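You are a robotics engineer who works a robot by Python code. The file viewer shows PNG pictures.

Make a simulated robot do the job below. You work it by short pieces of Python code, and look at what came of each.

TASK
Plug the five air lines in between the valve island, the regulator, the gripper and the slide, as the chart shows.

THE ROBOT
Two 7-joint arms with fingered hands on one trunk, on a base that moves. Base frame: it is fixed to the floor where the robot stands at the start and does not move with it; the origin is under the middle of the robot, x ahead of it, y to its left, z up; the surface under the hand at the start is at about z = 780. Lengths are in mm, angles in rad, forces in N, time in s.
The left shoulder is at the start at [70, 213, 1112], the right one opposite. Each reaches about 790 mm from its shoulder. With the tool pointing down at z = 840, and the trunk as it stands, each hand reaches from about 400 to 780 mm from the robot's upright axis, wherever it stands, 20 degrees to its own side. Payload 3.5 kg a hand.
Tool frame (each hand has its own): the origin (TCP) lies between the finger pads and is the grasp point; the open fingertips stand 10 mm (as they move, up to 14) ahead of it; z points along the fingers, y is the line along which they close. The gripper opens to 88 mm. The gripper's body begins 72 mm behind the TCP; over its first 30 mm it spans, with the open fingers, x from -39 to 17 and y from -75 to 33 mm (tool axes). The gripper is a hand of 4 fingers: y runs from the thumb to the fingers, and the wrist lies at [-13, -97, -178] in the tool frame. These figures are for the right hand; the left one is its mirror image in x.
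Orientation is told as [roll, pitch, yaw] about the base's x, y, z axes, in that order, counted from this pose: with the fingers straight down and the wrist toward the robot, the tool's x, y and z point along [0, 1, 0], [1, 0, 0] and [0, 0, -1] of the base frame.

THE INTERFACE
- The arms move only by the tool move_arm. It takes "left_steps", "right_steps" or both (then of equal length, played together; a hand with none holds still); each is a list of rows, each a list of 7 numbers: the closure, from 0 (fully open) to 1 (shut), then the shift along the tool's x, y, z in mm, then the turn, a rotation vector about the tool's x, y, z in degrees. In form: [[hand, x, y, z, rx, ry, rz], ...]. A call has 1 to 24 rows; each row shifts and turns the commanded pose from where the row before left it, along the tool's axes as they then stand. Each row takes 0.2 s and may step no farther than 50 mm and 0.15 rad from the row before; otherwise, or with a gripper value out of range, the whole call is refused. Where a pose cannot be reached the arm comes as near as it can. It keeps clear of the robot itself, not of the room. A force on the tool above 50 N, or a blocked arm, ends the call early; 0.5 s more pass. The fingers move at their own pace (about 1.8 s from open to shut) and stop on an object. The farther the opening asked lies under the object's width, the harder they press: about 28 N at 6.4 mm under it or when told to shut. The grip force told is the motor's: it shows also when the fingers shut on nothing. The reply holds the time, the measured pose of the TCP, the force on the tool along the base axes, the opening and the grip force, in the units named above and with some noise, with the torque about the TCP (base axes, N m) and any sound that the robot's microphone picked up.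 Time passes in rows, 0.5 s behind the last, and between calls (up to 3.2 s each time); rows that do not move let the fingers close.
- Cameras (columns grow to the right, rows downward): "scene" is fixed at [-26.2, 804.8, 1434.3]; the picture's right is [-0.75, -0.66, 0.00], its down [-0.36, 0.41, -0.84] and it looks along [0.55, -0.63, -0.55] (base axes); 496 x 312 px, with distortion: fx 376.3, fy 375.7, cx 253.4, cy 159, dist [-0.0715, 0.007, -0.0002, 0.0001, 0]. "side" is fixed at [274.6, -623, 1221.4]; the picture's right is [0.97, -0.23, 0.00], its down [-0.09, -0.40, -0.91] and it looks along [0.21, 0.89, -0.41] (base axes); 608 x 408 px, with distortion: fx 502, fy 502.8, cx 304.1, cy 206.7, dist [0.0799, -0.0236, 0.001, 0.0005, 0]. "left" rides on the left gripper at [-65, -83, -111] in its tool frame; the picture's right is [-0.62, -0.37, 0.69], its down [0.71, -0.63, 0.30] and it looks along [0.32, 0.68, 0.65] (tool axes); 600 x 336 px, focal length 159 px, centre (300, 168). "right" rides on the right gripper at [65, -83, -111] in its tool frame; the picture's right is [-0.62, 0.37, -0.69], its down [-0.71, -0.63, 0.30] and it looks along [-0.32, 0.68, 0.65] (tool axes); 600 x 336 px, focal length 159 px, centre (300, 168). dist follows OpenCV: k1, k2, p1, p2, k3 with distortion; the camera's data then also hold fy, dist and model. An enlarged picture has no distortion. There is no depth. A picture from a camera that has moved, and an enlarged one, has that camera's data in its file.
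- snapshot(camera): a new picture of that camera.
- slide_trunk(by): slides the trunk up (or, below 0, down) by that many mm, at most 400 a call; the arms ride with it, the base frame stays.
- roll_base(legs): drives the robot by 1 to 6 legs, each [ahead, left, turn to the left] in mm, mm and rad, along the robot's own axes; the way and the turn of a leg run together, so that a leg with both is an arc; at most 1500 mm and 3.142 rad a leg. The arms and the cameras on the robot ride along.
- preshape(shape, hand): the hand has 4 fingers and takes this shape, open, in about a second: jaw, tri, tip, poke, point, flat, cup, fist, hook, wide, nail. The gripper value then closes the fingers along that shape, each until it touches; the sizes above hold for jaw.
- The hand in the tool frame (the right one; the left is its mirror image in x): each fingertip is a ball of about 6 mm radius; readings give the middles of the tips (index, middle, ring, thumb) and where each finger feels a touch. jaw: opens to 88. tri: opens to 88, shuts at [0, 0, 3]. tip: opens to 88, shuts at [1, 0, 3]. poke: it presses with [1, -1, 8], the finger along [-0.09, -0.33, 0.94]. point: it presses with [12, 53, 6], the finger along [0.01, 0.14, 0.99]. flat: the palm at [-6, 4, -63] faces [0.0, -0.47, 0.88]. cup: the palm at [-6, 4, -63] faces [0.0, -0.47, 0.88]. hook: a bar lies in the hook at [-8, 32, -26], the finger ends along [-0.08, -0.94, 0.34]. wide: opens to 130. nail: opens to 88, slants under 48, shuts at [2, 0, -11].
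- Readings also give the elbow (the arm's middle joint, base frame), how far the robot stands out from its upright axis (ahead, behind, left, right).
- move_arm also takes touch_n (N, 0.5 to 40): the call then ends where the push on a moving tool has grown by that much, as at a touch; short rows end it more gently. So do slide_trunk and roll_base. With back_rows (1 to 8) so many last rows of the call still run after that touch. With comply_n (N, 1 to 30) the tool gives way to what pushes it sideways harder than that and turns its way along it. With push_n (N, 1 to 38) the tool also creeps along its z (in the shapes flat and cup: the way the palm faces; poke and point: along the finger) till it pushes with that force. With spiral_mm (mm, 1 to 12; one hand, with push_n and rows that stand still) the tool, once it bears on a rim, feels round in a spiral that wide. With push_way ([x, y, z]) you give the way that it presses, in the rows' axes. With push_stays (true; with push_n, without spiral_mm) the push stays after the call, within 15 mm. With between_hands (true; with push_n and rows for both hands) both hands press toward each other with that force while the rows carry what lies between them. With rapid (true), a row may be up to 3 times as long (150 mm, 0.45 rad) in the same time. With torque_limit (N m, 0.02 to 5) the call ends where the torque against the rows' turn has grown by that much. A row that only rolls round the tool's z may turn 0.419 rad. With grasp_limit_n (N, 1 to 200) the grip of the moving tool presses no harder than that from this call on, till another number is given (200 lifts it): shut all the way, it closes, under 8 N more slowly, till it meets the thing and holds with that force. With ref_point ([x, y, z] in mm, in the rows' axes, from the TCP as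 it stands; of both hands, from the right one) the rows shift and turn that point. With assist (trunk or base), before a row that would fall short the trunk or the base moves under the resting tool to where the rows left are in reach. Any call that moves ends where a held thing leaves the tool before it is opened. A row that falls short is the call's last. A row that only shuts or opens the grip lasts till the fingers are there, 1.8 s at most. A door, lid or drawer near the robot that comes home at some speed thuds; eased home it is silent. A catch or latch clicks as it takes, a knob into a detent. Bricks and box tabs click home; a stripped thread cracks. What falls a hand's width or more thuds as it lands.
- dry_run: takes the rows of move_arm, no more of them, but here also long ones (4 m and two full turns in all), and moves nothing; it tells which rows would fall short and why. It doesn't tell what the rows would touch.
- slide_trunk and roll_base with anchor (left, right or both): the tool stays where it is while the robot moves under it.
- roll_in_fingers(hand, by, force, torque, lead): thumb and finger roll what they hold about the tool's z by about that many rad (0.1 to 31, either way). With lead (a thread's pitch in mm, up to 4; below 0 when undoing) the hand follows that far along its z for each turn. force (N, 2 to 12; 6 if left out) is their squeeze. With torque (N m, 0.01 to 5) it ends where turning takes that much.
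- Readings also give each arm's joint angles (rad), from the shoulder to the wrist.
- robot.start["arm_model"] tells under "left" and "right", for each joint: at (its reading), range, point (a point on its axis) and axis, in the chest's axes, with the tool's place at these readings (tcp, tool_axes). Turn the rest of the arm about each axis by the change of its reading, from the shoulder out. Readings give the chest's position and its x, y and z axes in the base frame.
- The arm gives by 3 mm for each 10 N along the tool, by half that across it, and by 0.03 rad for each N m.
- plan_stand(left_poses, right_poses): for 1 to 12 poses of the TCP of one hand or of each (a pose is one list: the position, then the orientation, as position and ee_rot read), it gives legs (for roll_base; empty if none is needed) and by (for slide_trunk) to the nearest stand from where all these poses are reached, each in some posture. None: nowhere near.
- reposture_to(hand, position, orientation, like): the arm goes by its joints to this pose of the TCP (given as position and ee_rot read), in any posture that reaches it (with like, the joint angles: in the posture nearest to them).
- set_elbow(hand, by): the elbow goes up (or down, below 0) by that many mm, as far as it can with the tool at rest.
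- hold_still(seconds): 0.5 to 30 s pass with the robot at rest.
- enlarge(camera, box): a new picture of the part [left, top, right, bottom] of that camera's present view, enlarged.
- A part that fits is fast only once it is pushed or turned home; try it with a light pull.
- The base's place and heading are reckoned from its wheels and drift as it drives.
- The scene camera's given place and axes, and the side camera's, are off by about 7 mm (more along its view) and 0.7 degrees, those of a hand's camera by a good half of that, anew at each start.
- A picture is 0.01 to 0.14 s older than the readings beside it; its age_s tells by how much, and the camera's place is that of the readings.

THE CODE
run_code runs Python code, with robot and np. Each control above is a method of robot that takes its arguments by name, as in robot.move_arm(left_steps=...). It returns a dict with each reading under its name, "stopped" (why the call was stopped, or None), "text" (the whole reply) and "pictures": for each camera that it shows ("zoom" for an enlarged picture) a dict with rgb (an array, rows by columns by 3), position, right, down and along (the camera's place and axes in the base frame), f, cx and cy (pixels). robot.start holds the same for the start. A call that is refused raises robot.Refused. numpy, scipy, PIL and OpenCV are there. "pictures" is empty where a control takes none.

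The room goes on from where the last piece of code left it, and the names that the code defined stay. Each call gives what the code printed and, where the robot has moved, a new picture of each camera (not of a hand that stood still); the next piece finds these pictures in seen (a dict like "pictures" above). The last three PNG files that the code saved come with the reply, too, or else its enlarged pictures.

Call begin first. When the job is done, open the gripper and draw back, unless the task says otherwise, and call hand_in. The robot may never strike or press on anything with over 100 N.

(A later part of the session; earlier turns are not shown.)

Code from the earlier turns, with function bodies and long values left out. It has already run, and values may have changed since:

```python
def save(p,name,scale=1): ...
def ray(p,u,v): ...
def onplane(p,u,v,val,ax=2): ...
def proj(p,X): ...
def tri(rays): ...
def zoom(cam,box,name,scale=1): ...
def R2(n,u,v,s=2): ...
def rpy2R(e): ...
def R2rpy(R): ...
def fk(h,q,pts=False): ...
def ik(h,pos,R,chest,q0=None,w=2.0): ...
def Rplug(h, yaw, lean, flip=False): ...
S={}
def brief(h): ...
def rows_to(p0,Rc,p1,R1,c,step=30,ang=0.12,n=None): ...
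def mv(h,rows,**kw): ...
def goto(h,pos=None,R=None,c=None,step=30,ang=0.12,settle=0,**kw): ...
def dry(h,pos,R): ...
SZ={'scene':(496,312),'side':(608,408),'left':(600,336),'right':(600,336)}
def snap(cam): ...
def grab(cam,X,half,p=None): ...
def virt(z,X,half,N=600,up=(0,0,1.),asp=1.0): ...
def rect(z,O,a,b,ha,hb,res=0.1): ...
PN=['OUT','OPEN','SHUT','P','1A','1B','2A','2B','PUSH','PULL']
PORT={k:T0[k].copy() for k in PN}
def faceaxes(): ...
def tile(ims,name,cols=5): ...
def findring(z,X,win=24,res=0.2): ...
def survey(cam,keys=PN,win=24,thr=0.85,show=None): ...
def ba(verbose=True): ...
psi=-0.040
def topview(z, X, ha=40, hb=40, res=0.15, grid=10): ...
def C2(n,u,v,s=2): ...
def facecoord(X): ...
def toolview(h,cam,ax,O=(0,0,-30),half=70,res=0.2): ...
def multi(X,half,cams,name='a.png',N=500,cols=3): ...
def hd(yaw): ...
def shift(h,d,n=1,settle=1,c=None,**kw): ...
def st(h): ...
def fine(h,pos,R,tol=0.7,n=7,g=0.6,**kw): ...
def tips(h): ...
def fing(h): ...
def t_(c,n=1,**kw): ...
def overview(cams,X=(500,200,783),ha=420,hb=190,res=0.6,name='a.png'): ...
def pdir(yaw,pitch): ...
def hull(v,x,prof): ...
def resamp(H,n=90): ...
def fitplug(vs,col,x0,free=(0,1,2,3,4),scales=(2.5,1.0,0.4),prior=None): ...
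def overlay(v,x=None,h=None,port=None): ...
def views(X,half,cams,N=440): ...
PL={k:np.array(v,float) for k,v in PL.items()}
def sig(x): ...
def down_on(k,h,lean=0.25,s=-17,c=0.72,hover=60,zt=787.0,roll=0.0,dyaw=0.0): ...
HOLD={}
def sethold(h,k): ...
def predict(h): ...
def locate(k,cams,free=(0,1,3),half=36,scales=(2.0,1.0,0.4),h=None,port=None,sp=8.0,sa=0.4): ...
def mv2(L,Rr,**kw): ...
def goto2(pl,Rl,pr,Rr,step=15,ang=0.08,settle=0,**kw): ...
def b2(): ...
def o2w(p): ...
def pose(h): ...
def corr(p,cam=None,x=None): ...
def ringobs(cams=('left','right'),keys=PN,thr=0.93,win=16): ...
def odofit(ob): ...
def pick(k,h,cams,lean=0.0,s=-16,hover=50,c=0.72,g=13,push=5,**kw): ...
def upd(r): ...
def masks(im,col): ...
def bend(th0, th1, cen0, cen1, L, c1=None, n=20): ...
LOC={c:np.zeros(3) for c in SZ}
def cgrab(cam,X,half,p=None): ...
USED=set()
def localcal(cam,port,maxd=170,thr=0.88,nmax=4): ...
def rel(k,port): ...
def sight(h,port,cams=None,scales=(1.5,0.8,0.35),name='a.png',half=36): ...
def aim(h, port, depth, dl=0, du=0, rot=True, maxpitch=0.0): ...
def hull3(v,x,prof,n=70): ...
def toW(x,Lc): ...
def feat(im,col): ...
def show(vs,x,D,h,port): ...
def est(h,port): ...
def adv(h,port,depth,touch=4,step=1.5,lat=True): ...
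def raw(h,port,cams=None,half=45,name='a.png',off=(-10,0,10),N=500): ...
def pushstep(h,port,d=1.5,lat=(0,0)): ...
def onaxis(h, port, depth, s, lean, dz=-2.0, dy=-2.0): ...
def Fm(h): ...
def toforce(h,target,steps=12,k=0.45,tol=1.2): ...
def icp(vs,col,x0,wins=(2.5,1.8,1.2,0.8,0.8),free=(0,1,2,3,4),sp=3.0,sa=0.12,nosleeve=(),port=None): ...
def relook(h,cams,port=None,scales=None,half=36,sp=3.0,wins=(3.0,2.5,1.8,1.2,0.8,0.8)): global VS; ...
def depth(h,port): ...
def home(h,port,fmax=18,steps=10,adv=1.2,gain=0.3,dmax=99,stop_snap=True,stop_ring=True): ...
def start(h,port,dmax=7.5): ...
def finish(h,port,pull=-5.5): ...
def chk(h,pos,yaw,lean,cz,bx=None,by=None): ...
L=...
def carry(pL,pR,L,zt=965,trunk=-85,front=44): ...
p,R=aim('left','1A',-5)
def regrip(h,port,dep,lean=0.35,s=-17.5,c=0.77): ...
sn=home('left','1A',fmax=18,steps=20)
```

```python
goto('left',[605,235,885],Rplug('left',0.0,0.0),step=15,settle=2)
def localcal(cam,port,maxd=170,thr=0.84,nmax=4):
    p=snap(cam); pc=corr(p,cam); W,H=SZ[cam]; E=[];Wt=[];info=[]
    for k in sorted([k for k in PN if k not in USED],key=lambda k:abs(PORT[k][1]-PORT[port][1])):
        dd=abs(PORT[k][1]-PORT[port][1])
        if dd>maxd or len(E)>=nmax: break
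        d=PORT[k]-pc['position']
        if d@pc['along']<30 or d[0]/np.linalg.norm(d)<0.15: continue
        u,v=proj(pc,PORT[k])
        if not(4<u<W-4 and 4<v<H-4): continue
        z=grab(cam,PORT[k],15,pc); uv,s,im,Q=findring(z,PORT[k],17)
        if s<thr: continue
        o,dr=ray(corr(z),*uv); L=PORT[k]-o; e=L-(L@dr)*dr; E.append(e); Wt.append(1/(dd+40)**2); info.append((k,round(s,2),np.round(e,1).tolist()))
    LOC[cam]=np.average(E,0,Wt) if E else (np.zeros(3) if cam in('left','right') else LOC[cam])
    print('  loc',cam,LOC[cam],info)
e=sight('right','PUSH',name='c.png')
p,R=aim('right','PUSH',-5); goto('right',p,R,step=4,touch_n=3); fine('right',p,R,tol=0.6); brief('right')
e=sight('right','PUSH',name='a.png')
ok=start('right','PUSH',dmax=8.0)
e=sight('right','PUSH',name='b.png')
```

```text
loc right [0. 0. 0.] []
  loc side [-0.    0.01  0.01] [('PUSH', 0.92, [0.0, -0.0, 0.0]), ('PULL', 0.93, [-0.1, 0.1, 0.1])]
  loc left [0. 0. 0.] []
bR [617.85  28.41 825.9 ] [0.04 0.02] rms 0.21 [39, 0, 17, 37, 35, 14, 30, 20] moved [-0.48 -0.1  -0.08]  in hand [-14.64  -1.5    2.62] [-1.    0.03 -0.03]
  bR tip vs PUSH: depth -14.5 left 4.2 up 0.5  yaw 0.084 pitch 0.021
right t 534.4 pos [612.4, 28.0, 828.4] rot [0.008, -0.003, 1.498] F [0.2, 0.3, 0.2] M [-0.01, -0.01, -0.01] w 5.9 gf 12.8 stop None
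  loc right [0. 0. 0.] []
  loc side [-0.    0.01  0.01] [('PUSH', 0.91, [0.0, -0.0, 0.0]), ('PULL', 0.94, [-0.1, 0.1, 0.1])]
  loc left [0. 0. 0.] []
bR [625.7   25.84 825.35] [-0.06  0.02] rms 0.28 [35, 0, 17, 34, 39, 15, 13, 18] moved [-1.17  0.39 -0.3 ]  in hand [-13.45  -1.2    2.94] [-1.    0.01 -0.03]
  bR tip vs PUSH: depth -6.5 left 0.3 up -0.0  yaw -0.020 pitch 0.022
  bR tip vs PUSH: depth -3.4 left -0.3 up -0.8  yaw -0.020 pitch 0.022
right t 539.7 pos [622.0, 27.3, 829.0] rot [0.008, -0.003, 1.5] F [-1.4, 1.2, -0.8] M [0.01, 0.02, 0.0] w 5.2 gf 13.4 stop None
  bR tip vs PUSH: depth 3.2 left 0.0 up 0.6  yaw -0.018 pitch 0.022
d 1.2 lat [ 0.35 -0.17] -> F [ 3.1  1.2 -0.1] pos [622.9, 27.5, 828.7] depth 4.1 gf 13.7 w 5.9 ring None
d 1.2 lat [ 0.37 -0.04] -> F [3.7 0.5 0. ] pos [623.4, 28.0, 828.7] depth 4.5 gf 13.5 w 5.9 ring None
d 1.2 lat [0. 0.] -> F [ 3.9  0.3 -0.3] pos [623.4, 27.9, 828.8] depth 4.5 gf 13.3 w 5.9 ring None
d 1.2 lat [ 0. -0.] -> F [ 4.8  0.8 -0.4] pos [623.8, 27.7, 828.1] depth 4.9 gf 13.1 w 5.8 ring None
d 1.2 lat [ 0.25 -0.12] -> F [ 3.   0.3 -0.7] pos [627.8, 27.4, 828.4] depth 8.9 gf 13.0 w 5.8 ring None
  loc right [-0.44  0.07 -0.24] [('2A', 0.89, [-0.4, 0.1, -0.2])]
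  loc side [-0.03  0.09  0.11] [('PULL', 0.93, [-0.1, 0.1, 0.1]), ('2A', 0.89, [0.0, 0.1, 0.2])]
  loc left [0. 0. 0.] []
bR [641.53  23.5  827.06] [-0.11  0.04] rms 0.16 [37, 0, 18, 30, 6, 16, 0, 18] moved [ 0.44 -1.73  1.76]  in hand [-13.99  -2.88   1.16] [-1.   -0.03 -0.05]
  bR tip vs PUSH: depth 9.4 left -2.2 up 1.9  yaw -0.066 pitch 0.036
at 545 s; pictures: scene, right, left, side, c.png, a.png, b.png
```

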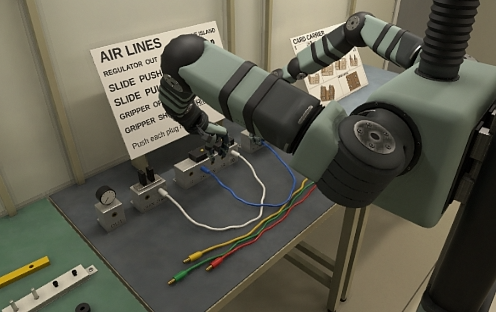

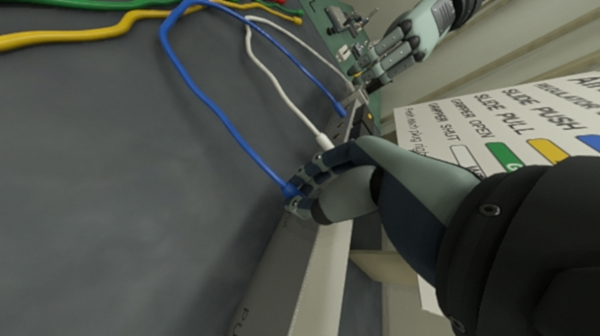

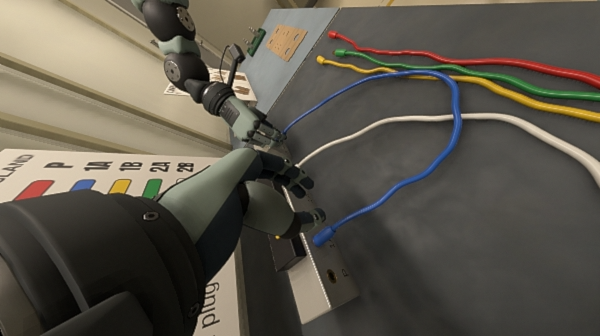

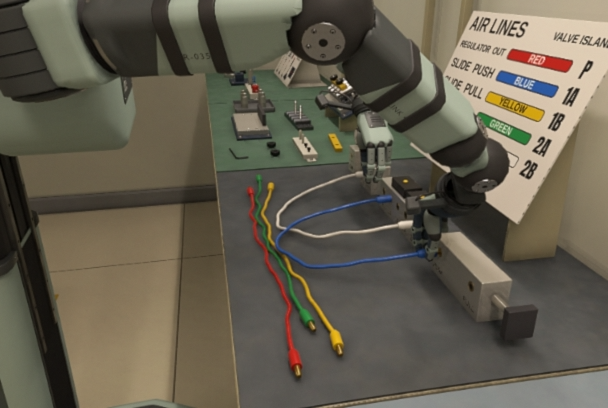

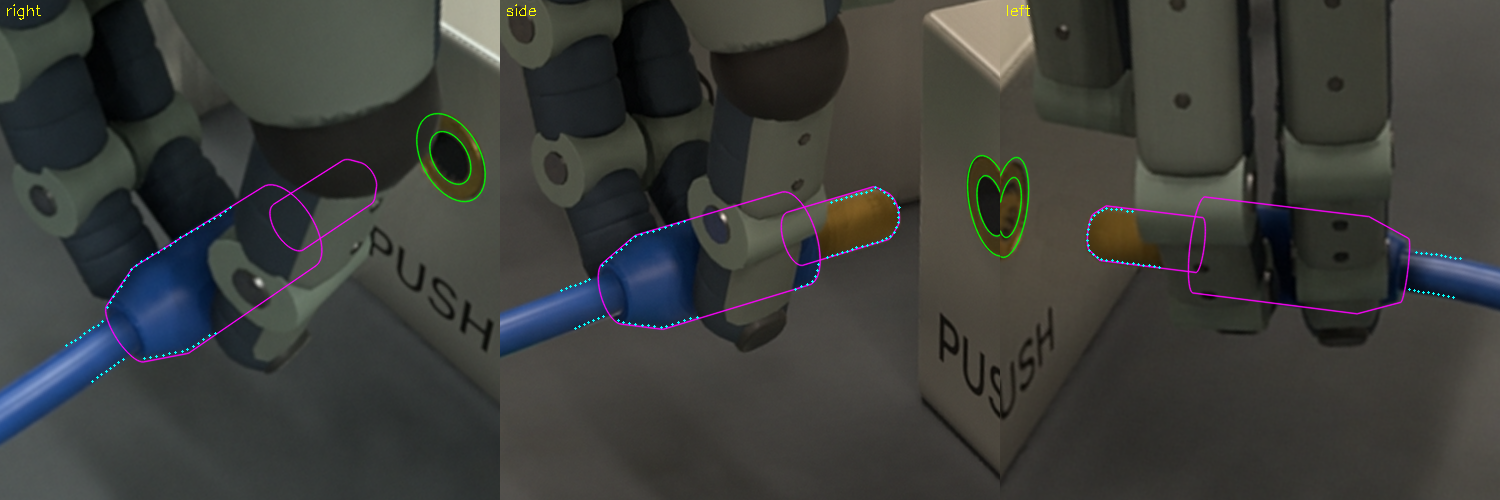

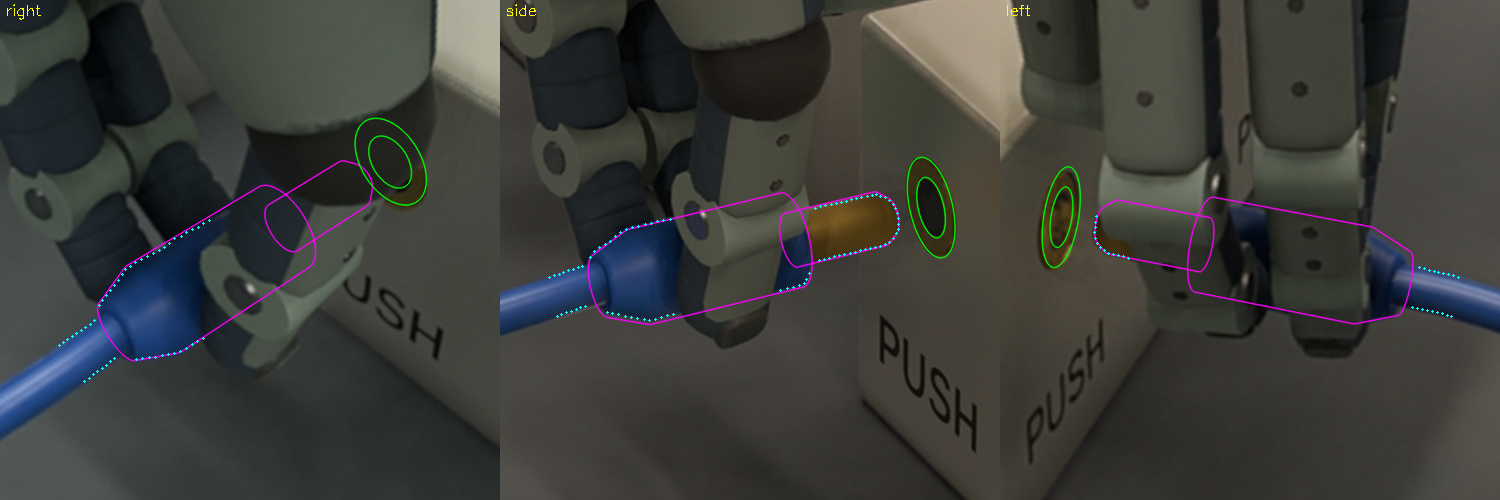

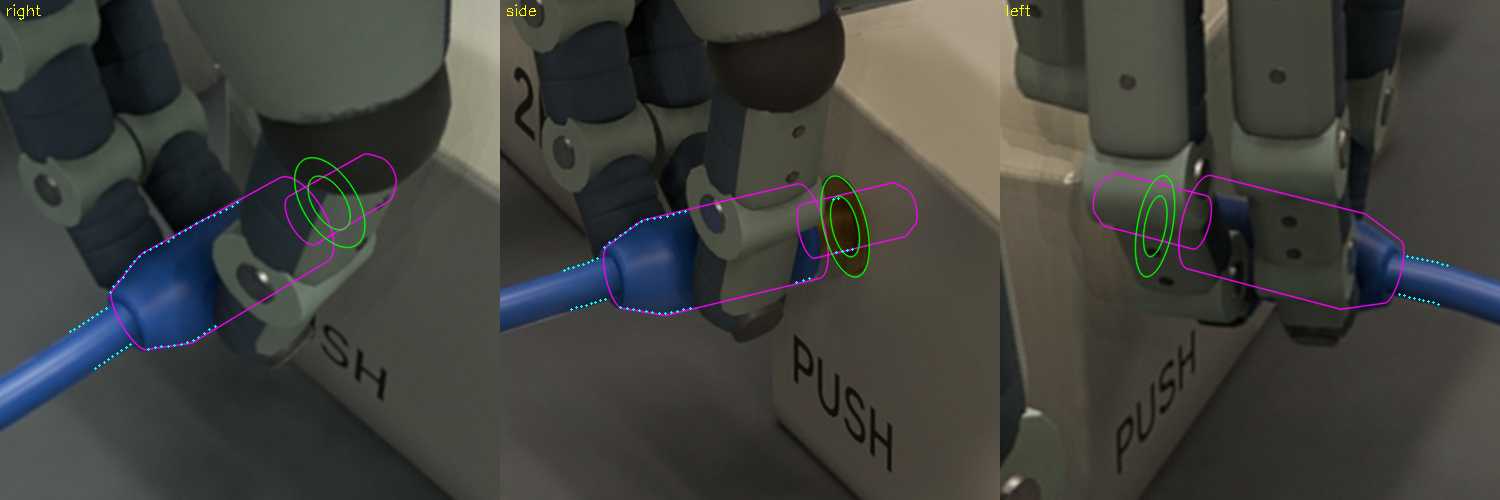

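```python
regrip('right','PUSH',9.0)
sn=home('right','PUSH',fmax=18,steps=20); print('snap',sn)
if sn: finish('right','PUSH')
V=raw('right','PUSH',cams=['right','side','left'])
if sn:
    goto2([520,500,900],Rplug('left',1.1,0),[500,-50,900],Rplug('right',-1.1,0),step=25,ang=0.12,settle=1); b2()
    overview(['side','scene'],name='b.png')
```

```text
force [ 1.4 -0.7 -0.1] pos [628.7, 28.4, 827.9]
right t 547.9 pos [627.0, 27.2, 828.2] rot [0.008, -0.004, 1.499] F [-0.1, -0.3, -0.7] M [0.04, -0.03, 0.01] w 20.4 gf 0.1 stop None
  tips [[7.7, 16.0, 2.4], [-6.9, 16.3, 3.6], [-21.3, -5.5, -47.5], [0.1, -16.6, 3.3]] touch None
right t 551.7 pos [623.1, 26.9, 827.1] rot [-0.349, -0.002, 1.533] F [-0.6, -0.4, -0.2] M [0.0, -0.01, -0.01] w 20.4 gf 0.1 stop None
  tips [[7.7, 16.0, 2.4], [-6.9, 16.3, 3.6], [-21.3, -5.5, -47.5], [0.1, -16.6, 3.3]] touch None
right t 554.5 pos [622.8, 26.7, 826.9] rot [-0.349, -0.002, 1.533] F [0.0, 1.3, 0.7] M [-0.02, 0.03, 0.0] w 7.3 gf 15.3 stop None
  tips [[7.4, 9.0, 3.1], [-7.9, 10.4, 5.2], [-20.3, -4.4, -54.2], [-0.5, -11.3, 2.6]] touch [[5.6, 6.6, 3.1], [-7.8, 6.5, 2.8], None, [-0.5, -7.7, 3.0]]
d 1.2 lat [ 0.3  -0.15] -> F [ 2.5  0.9 -0.4] pos [622.4, 26.0, 827.5] depth 8.6 gf 15.0 w 7.3 ring None
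d 1.2 lat [ 0.26 -0.11] -> F [ 3.8  0.5 -0.8] pos [622.7, 28.7, 827.9] depth 8.8 gf 14.8 w 7.3 ring None
d 1.2 lat [ 0.16 -0.23] -> F [5.3 0.  0.5] pos [624.0, 26.9, 827.1] depth 10.2 gf 14.3 w 7.3 ring None
d 1.2 lat [0. 0.] -> F [ 6.9 -0.5  0.7] pos [624.3, 26.9, 827.1] depth 10.5 gf 15.4 w 7.3 ring None
d 1.2 lat [-0.14  0.2 ] -> F [8.5 0.1 0.4] pos [623.6, 25.9, 827.0] depth 9.8 gf 14.7 w 7.3 ring None
d 1.2 lat [0. 0.] -> F [ 8.8 -0.3  0.2] pos [625.3, 27.0, 826.7] depth 11.5 gf 15.2 w 7.3 ring None
d 1.2 lat [-0.  0.] -> F [10.4 -1.8 -0.1] pos [625.7, 27.2, 826.8] depth 11.9 gf 14.5 w 7.3 ring None
d 1.2 lat [-0.54 -0.02] -> F [11.5 -1.  -0.1] pos [625.8, 26.9, 827.5] depth 12.0 gf 15.2 w 7.3 ring None
d 1.2 lat [-0.29 -0.02] -> F [11.4  0.1 -0.4] pos [628.8, 26.0, 828.6] depth 15.0 gf 15.7 w 6.4 ring None
d 1.2 lat [ 0. -0.] -> F [13.2  0.1  0.4] pos [627.8, 25.3, 828.3] depth 14.1 gf 15.1 w 6.4 ring None
  >> heard: snap
d 1.2 lat [0. 0.] -> F [12.3 -0.1  1. ] pos [629.8, 25.4, 827.1] depth 16.0 gf 14.9 w 6.4 ring None
snap True
force [12.  -0.8 -0.2] pos [632.0, 26.6, 826.9]
force [-5.   0.2 -0.1] pos [628.7, 24.7, 827.7]
force [ 4.2 -0.4  1. ] pos [631.0, 26.2, 826.2]
force [0.5 1.  0. ] pos [631.1, 26.1, 826.6]
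right t 580.6 pos [631.1, 25.7, 826.6] rot [-0.355, -0.003, 1.534] F [-0.3, -0.3, -0.5] M [0.05, -0.03, 0.01] w 20.5 gf 0.0 stop None
  tips [[6.7, 15.7, 3.6], [-6.9, 17.6, 3.0], [-20.8, -5.7, -47.1], [-0.1, -16.8, 2.9]] touch None
right t 583.6 pos [606.2, 26.7, 881.2] rot [-0.356, -0.003, 1.534] F [-0.6, 0.6, 0.3] M [0.02, 0.01, -0.01] w 20.5 gf 0.2 stop None
left t 586.7 pos [522.3, 499.2, 900.6] rot [0.002, 0.005, -0.474] F [-0.8, 0.8, 0.1] M [-0.01, 0.03, 0.0] w 22.4 gf 0.1 stop None
right t 586.7 pos [499.3, -49.9, 900.2] rot [0.003, 0.003, 0.473] F [-0.3, -0.8, 0.0] M [0.02, -0.02, -0.01] w 20.5 gf 0.0 stop None
at 587 s; pictures: scene, right, left, side, a.png, b.png
```

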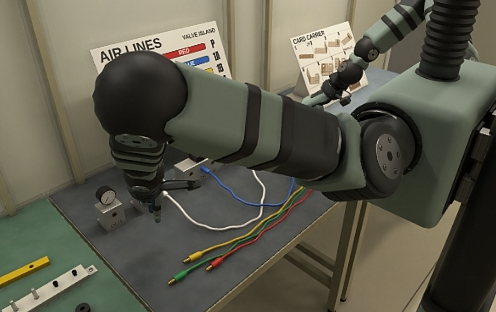

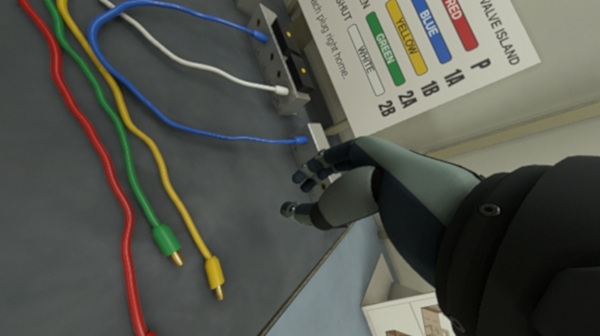

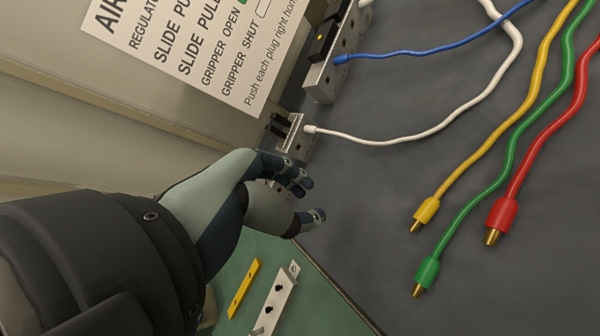

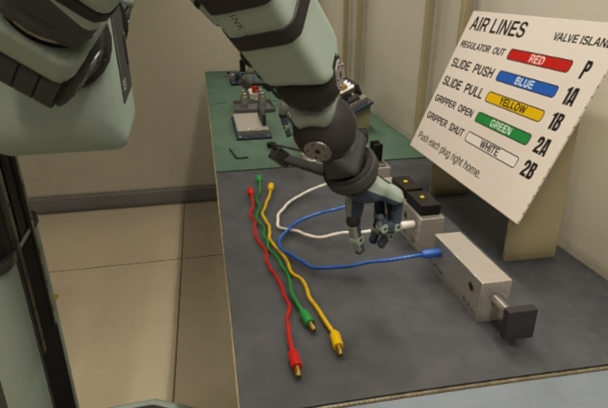

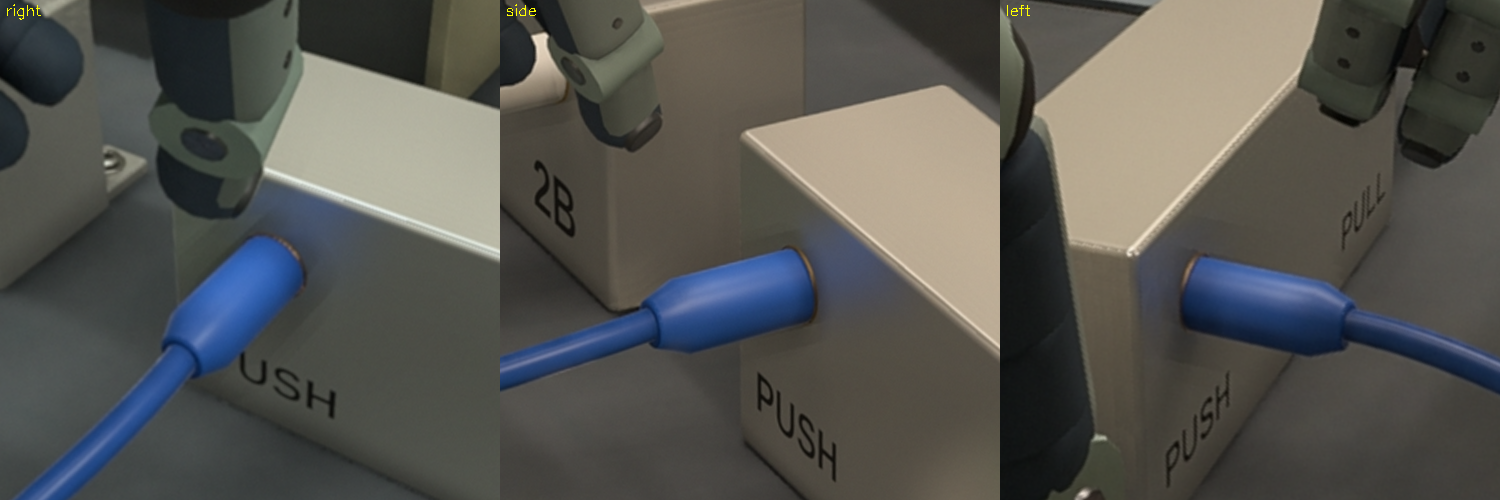

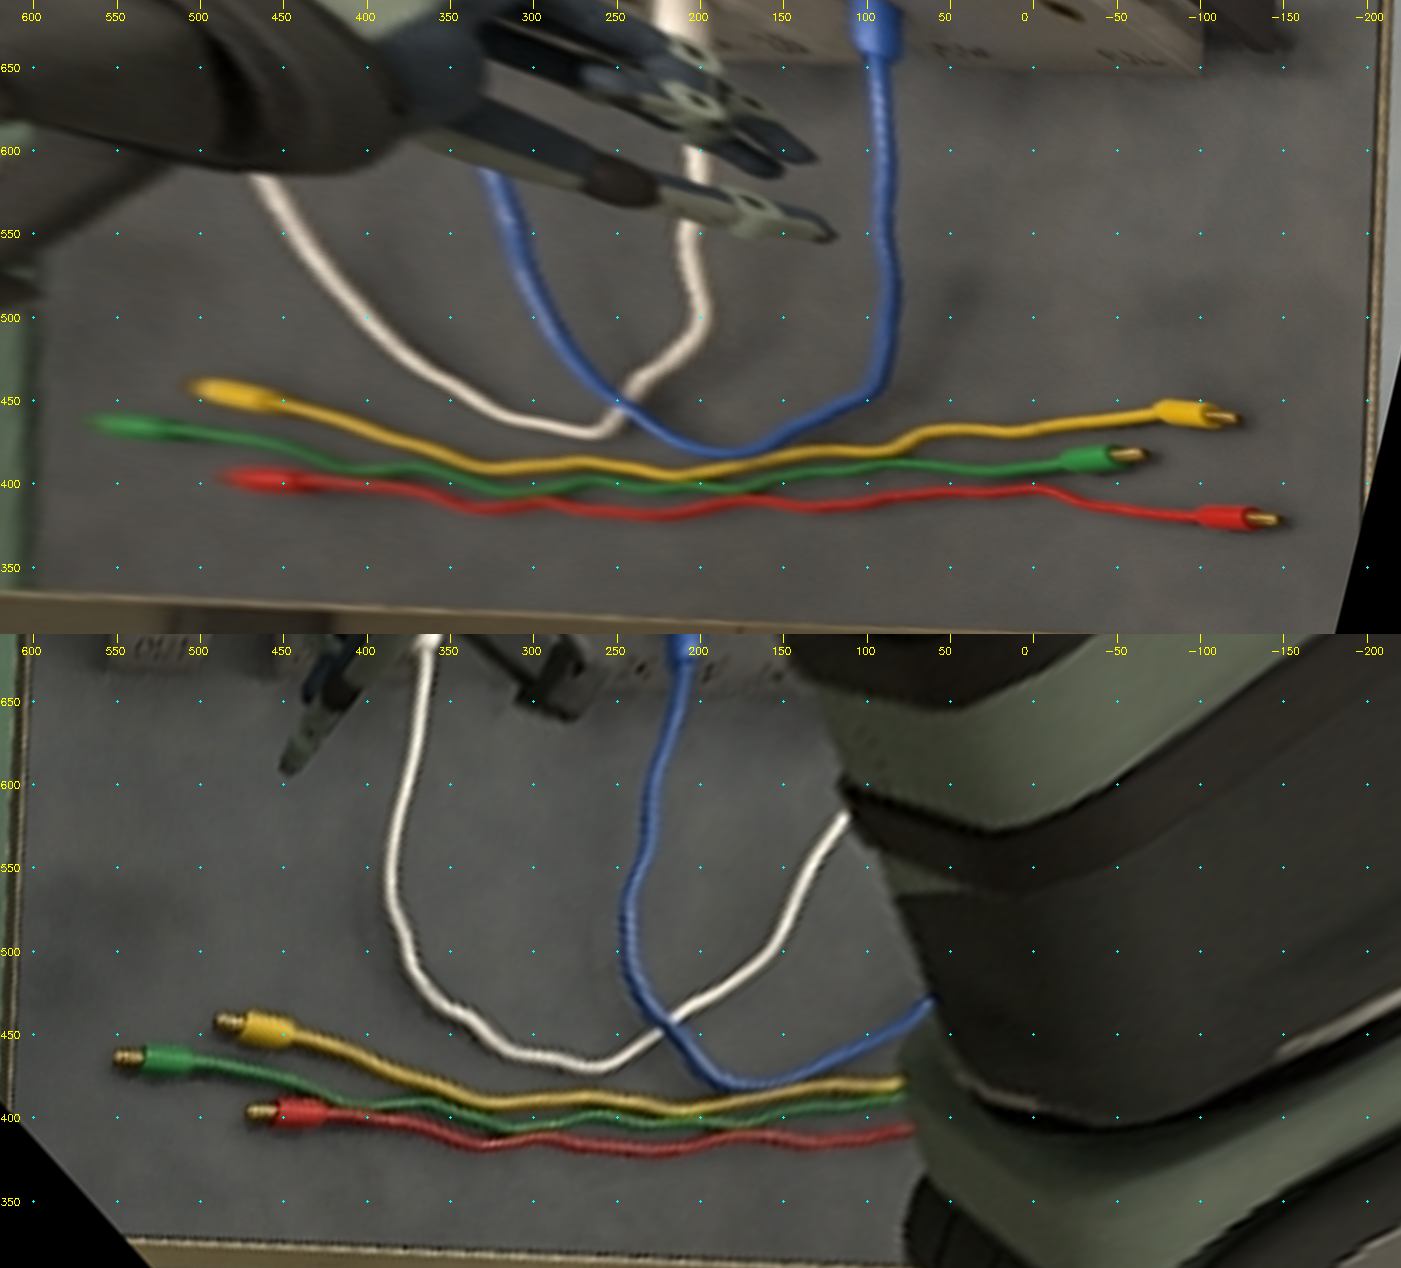

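```python
r=upd(robot.slide_trunk(by=85)); print(r['stopped'],S['chest position'])
goto2([450,440,880],Rplug('left',1.2,0),[435,-75,880],Rplug('right',-1.25,0),step=25,settle=1); st('left'); st('right')
for c in('left','right'): LOC[c]=np.zeros(3)
PL['yL']=np.array([454,477,787,1.40,0]); PL['yR']=np.array([437,-113,787,-1.66,0])
ims=locate('yL',['left','scene'],scales=(4,2,1,0.4))+locate('yR',['right','side'],scales=(4,2,1,0.4)); tile(ims,'a.png',4)
```

```text
None [68.5, 196.3, 1245.1]
[450.8, 439.7, 878.4] [-0.003, -0.002, -0.367] [66.9, 196.8, 1243.7] [62.4, 195.8, 0.004] [2.042, 0.944, 0.152, 2.257, -0.113, 0.59, -1.316]
[435.5, -76.3, 880.2] [-0.002, 0.003, 0.316] [66.9, 196.8, 1243.7] [62.4, 195.8, 0.004] [2.143, 1.082, 0.051, 2.281, -0.094, 0.564, -1.398]
yL [452.1  477.71 787.  ] [1.35 0.  ] score 0.86
yR [ 439.21 -111.76  787.  ] [-1.66  0.  ] score 0.65
at 590 s; pictures: scene, right, left, side, a.png
```

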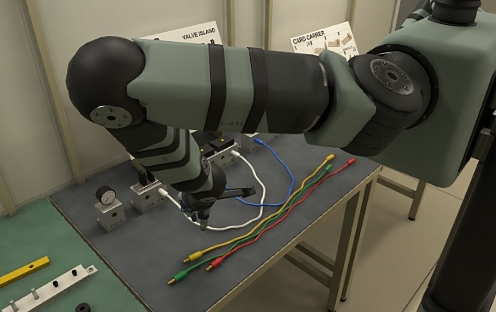

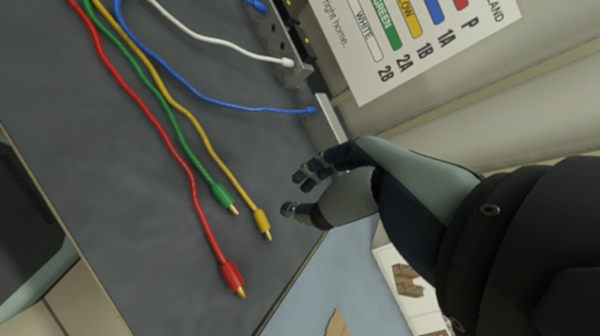

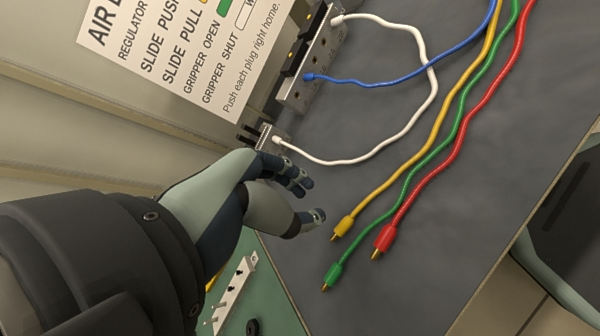

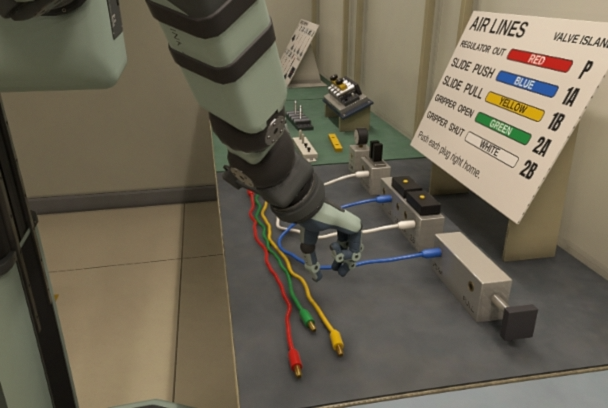

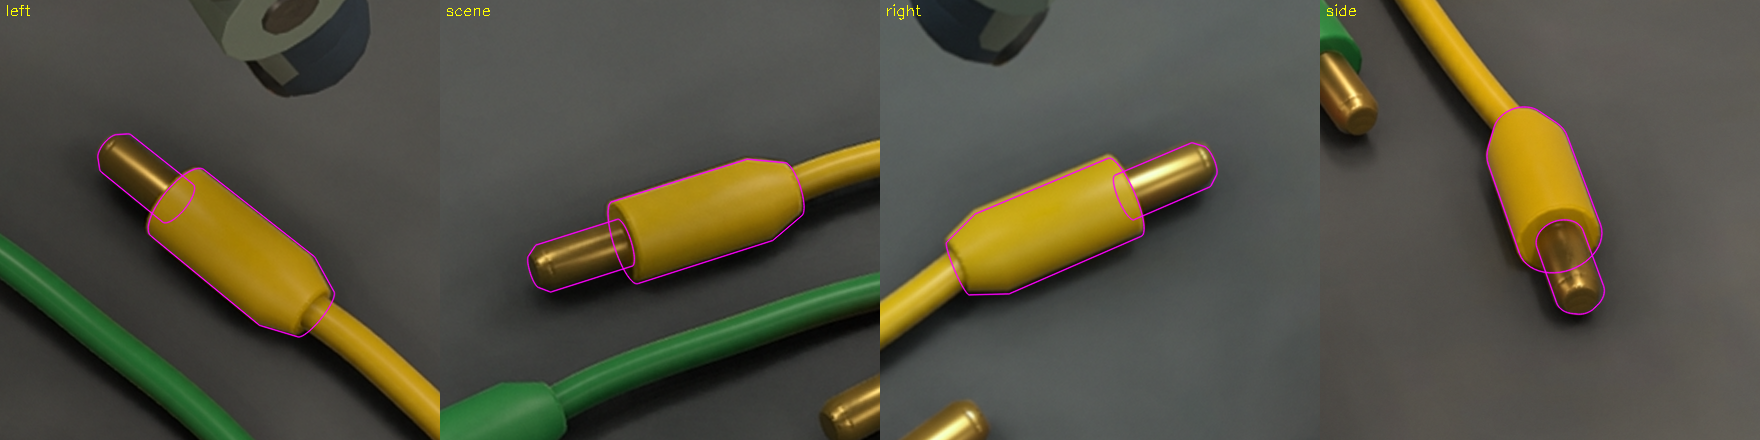

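```python
ims=pick('yR','right',['right','side'],s=-16.5)
ims+=locate('yL',['left','scene'],scales=(4,2,1,0.4)); tile(ims,'a.png',4)
if S['right_grip_width']>3:
    ims=pick('yL','left',['left','scene'],c=0.76,s=-16.5); tile(ims,'b.png',4)
```

```text
STOPPED: stopped in row 7 (right hand): the force on the tool changed by as much as was asked; the commanded pose now lies on the row's line, as far along as the tool got
right t 599.7 pos [441.3, -94.7, 789.8] rot [-0.002, 0.0, -0.089] F [0.3, 0.5, 0.5] M [-0.01, 0.0, -0.01] w 24.0 gf 0.1 stop stopped in row 7 (right hand): the force on the tool changed by as much as was asked; the commanded pose now lies on the row's line, as far along as the tool got
aim [440.68 -95.32 790.  ]
  tips [[7.3, 18.1, 3.6], [-7.2, 18.4, 2.7], [-21.0, -6.2, -46.1], [0.5, -19.1, 2.9]] touch [None, None, None, [2.8, -21.7, 10.3]]
[[ 459.98  -89.04  786.19]
 [ 458.99 -103.51  787.11]
 [ 422.32  -92.51  786.9 ]]
right t 600.8 pos [440.7, -95.8, 790.1] rot [-0.002, 0.002, -0.087] F [-1.0, -0.1, 3.5] M [0.0, 0.02, 0.01] w 24.5 gf 0.0 stop None
right t 602.3 pos [440.6, -95.3, 790.0] rot [0.0, 0.002, -0.089] F [-1.4, 0.5, 8.4] M [-0.01, 0.11, -0.01] w 24.9 gf 0.1 stop None
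right t 603.5 pos [440.8, -95.4, 790.0] rot [0.0, 0.002, -0.089] F [-1.5, 0.1, 7.1] M [0.01, 0.14, 0.0] w 24.9 gf 0.0 stop None
right t 605.6 pos [440.6, -95.3, 790.4] rot [0.0, 0.002, -0.087] F [-1.1, 1.1, 4.0] M [-0.01, 0.04, -0.01] w 5.9 gf 8.4 stop None
  tips [[6.5, 9.7, 3.2], [-7.7, 7.5, 3.2], [-20.2, -4.6, -52.2], [-0.1, -12.2, 3.9]] touch [[5.5, 5.4, 2.9], [-8.5, 4.3, 2.7], None, [1.4, -10.9, 6.2]]
[[ 450.82  -89.67  787.18]
 [ 447.4  -103.62  787.19]
 [ 428.43  -94.34  786.52]]
right t 607.8 pos [440.9, -95.7, 804.0] rot [-0.002, 0.0, -0.089] F [-0.1, -0.3, -0.3] M [0.02, -0.01, 0.0] w 5.3 gf 13.2 stop None
  tips [[7.6, 7.1, 3.2], [-6.6, 8.3, 3.9], [-20.8, -3.7, -55.1], [-0.8, -11.8, 2.7]] touch [[5.5, 3.7, 2.6], [-6.8, 3.9, 2.7], None, [-1.3, -8.8, 3.1]]
yR [ 436.16 -112.24  801.28] [-1.69  0.02] rms 0.26 [34, 0, 1, 52, 28, 0] moved [-0.28 -0.37 -1.25]  in hand [-16.89  -3.25   2.75] [-1.   -0.03 -0.02]
yL [451.77 476.71 787.  ] [1.33 0.  ] score 0.83
STOPPED: stopped in row 3 (left hand): the force on the tool changed by as much as was asked; the commanded pose now lies on the row's line, as far along as the tool got
left t 614.1 pos [447.1, 460.8, 793.5] rot [-0.001, -0.004, -0.24] F [0.1, 0.4, 1.7] M [0.05, 0.01, -0.02] w 19.0 gf 0.1 stop stopped in row 3 (left hand): the force on the tool changed by as much as was asked; the commanded pose now lies on the row's line, as far along as the tool got
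aim [447.8  460.69 790.  ]
  tips [[-7.4, 16.1, 3.6], [7.4, 16.4, 2.7], [20.9, -6.4, -46.9], [0.4, -17.2, 3.3]] touch None
[[460.99 449.78 789.97]
 [464.8  464.08 790.86]
 [430.5  465.27 790.13]]
left t 615.4 pos [447.2, 460.6, 790.9] rot [-0.003, -0.004, -0.238] F [1.0, 0.3, 8.5] M [0.08, 0.17, 0.01] w 20.6 gf 0.0 stop None
left t 616.7 pos [447.6, 460.5, 791.0] rot [-0.003, -0.002, -0.24] F [0.3, -0.2, 7.2] M [0.0, 0.15, 0.0] w 20.6 gf 0.0 stop None
left t 617.9 pos [447.7, 460.6, 790.8] rot [-0.003, -0.002, -0.24] F [1.3, -0.5, 5.8] M [0.03, 0.14, -0.05] w 21.9 gf 0.1 stop None
left t 620.7 pos [446.6, 459.7, 790.4] rot [-0.003, -0.002, -0.24] F [-1.9, -0.5, 4.2] M [0.01, 0.1, -0.02] w 9.0 gf 7.9 stop None
  tips [[-6.9, 8.9, 3.6], [7.3, 8.8, 2.4], [21.8, -5.1, -55.7], [0.6, -13.0, 2.0]] touch [[-6.6, 5.6, 2.7], [5.9, 4.5, 2.9], None, [-1.0, -11.0, 5.0]]
[[453.61 450.87 786.84]
 [456.89 464.69 788.  ]
 [434.12 463.37 788.37]]
left t 622.8 pos [445.8, 459.1, 804.1] rot [-0.001, -0.004, -0.24] F [0.1, 0.3, 0.1] M [-0.01, 0.03, -0.03] w 7.5 gf 13.2 stop None
  tips [[-6.9, 8.9, 3.6], [7.3, 8.8, 2.4], [20.7, -3.9, -54.8], [0.5, -12.1, 2.3]] touch [[-5.9, 6.5, 2.7], [7.0, 4.3, 3.4], None, [-0.4, -8.1, 2.5]]
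yL [445.9  477.88 799.68] [1.5 0. ] rms 0.21 [37, 6, 18, 43, 41, 7] moved [-0.91  2.04 -2.89]  in hand [18.27 -4.38  4.38] [ 0.99 -0.16 -0.  ]
at 623 s; pictures: scene, right, left, side, a.png, b.png
```

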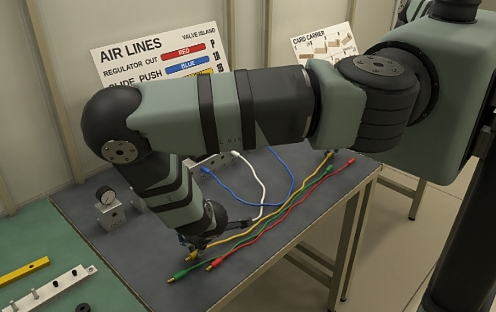

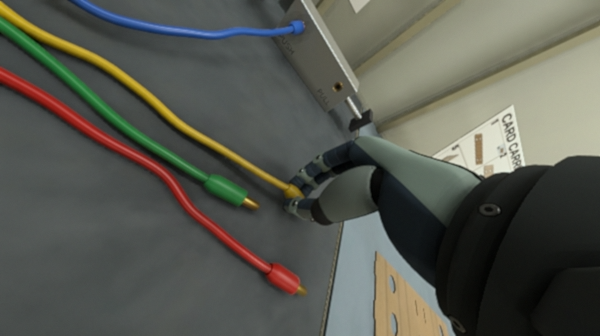

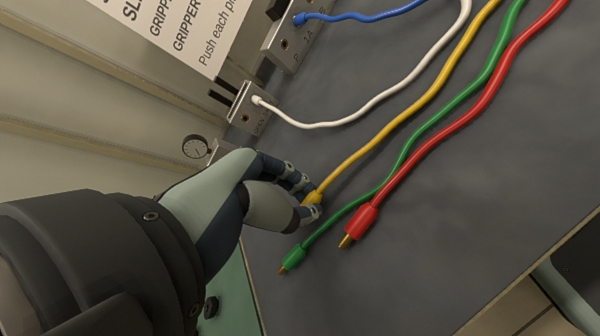

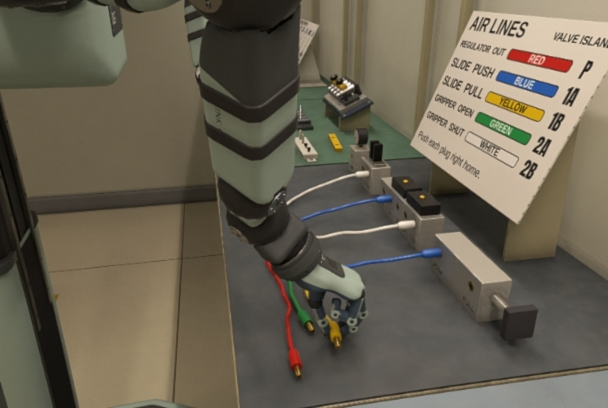

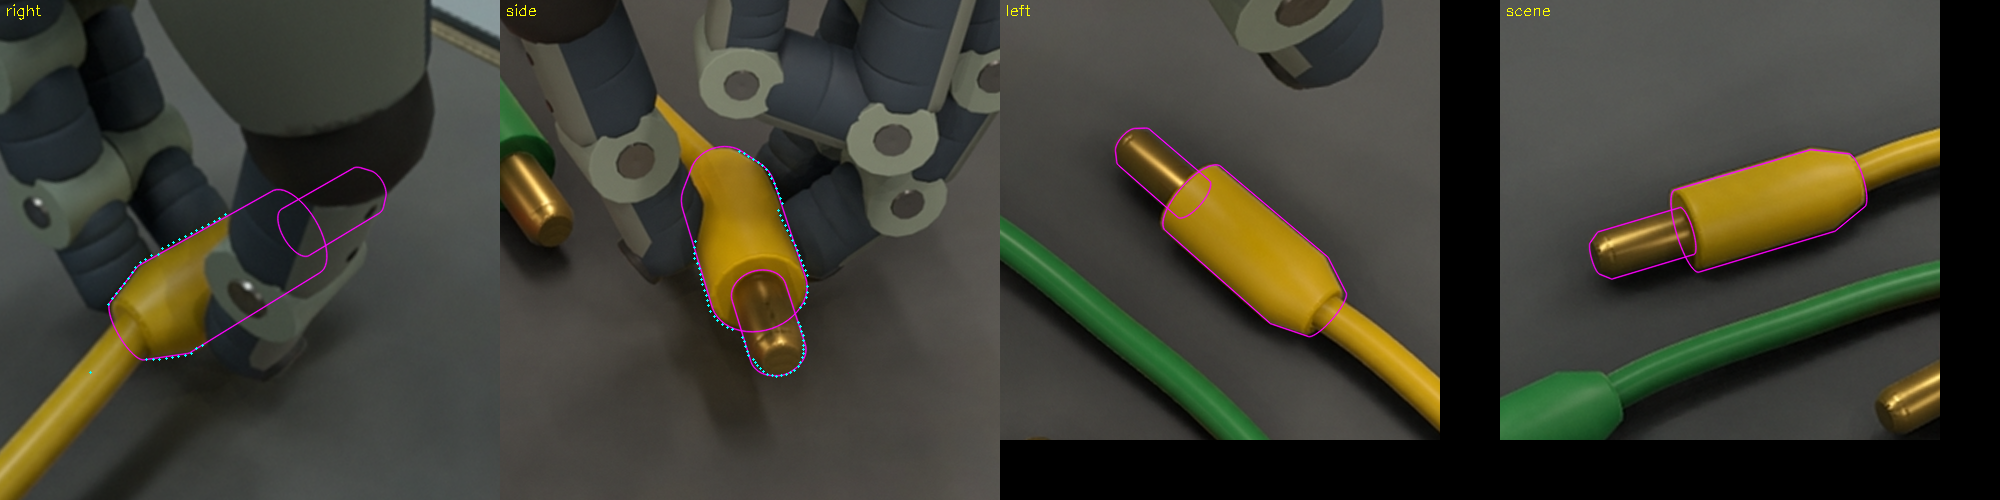

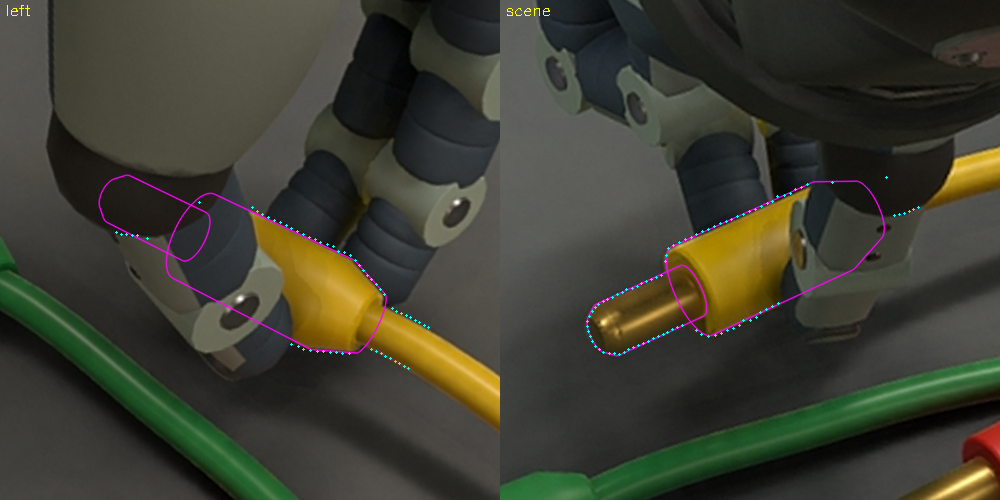

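```python
p,R=pose('left'); goto('left',[p[0]+12,p[1]+1,800],R,step=4); goto('left',[p[0]+12,p[1]+1,792],R,step=3,touch_n=3)
predict('left'); PL['yL'][2]=787; PL['yL'][4]=0
mv('left',[[0.72,0,0,0,0,0,0]]*5); shift('left',[0,0,30],n=4); shift('left',[0,-15,50],n=3)
ims=locate('yL',['left','scene'],scales=(4,2,1,0.4))
ims+=pick('yL','left',['left','scene'],s=-16); tile(ims,'b.png',4); brief('right')
```

```text
yL [454.49 477.3  787.  ] [1.51 0.  ] score 0.81
STOPPED: stopped in row 8 (left hand): the force on the tool changed by as much as was asked; the commanded pose now lies on the row's line, as far along as the tool got
left t 638.5 pos [452.1, 462.1, 789.1] rot [-0.002, -0.001, -0.065] F [-0.6, -0.2, -0.3] M [0.02, -0.03, 0.02] w 25.1 gf 0.1 stop stopped in row 8 (left hand): the force on the tool changed by as much as was asked; the commanded pose now lies on the row's line, as far along as the tool got
aim [453.47 461.33 790.  ]
  tips [[-6.9, 17.2, 4.3], [8.1, 18.5, 2.8], [21.7, -5.9, -47.1], [0.0, -19.2, 1.2]] touch None
[[468.82 454.09 784.83]
 [471.09 468.98 786.3 ]
 [432.94 463.34 787.88]]
left t 640.0 pos [452.5, 461.8, 789.3] rot [-0.002, -0.001, -0.065] F [-0.3, 0.4, 7.0] M [-0.01, 0.1, -0.02] w 22.7 gf 0.1 stop None
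left t 642.8 pos [452.5, 461.8, 788.8] rot [-0.002, -0.002, -0.065] F [0.0, 1.6, 7.5] M [-0.03, 0.06, -0.01] w 8.3 gf 8.4 stop None
  tips [[-6.7, 9.6, 2.6], [6.7, 10.1, 2.5], [20.9, -3.6, -55.1], [0.1, -10.9, 1.7]] touch [[-7.4, 6.7, 4.9], [8.4, 6.8, 4.2], None, [-0.9, -9.5, 5.0]]
[[461.65 454.49 786.23]
 [463.02 467.82 786.31]
 [441.63 462.6  787.08]]
left t 644.8 pos [451.7, 460.6, 803.6] rot [-0.002, -0.001, -0.065] F [0.4, -1.0, 0.0] M [-0.02, -0.02, 0.02] w 8.2 gf 12.9 stop None
  tips [[-6.4, 9.0, 2.8], [6.7, 10.1, 2.5], [21.6, -3.4, -54.9], [0.5, -11.0, 1.1]] touch [[-7.0, 6.9, 3.1], [7.0, 6.1, 3.1], None, [0.3, -7.1, 2.2]]
yL [451.13 477.38 800.97] [ 1.49 -0.02] rms 0.20 [44, 1, 16, 39, 42, 4] moved [ 1.38  0.62 -1.1 ]  in hand [16.71 -1.66  2.6 ] [1.   0.02 0.02]
right t 644.8 pos [440.1, -95.1, 804.1] rot [-0.002, 0.0, -0.089] F [0.2, -0.1, -1.5] M [-0.02, 0.04, 0.0] w 6.4 gf 9.6 stop None
at 645 s; pictures: scene, left, side, b.png
```

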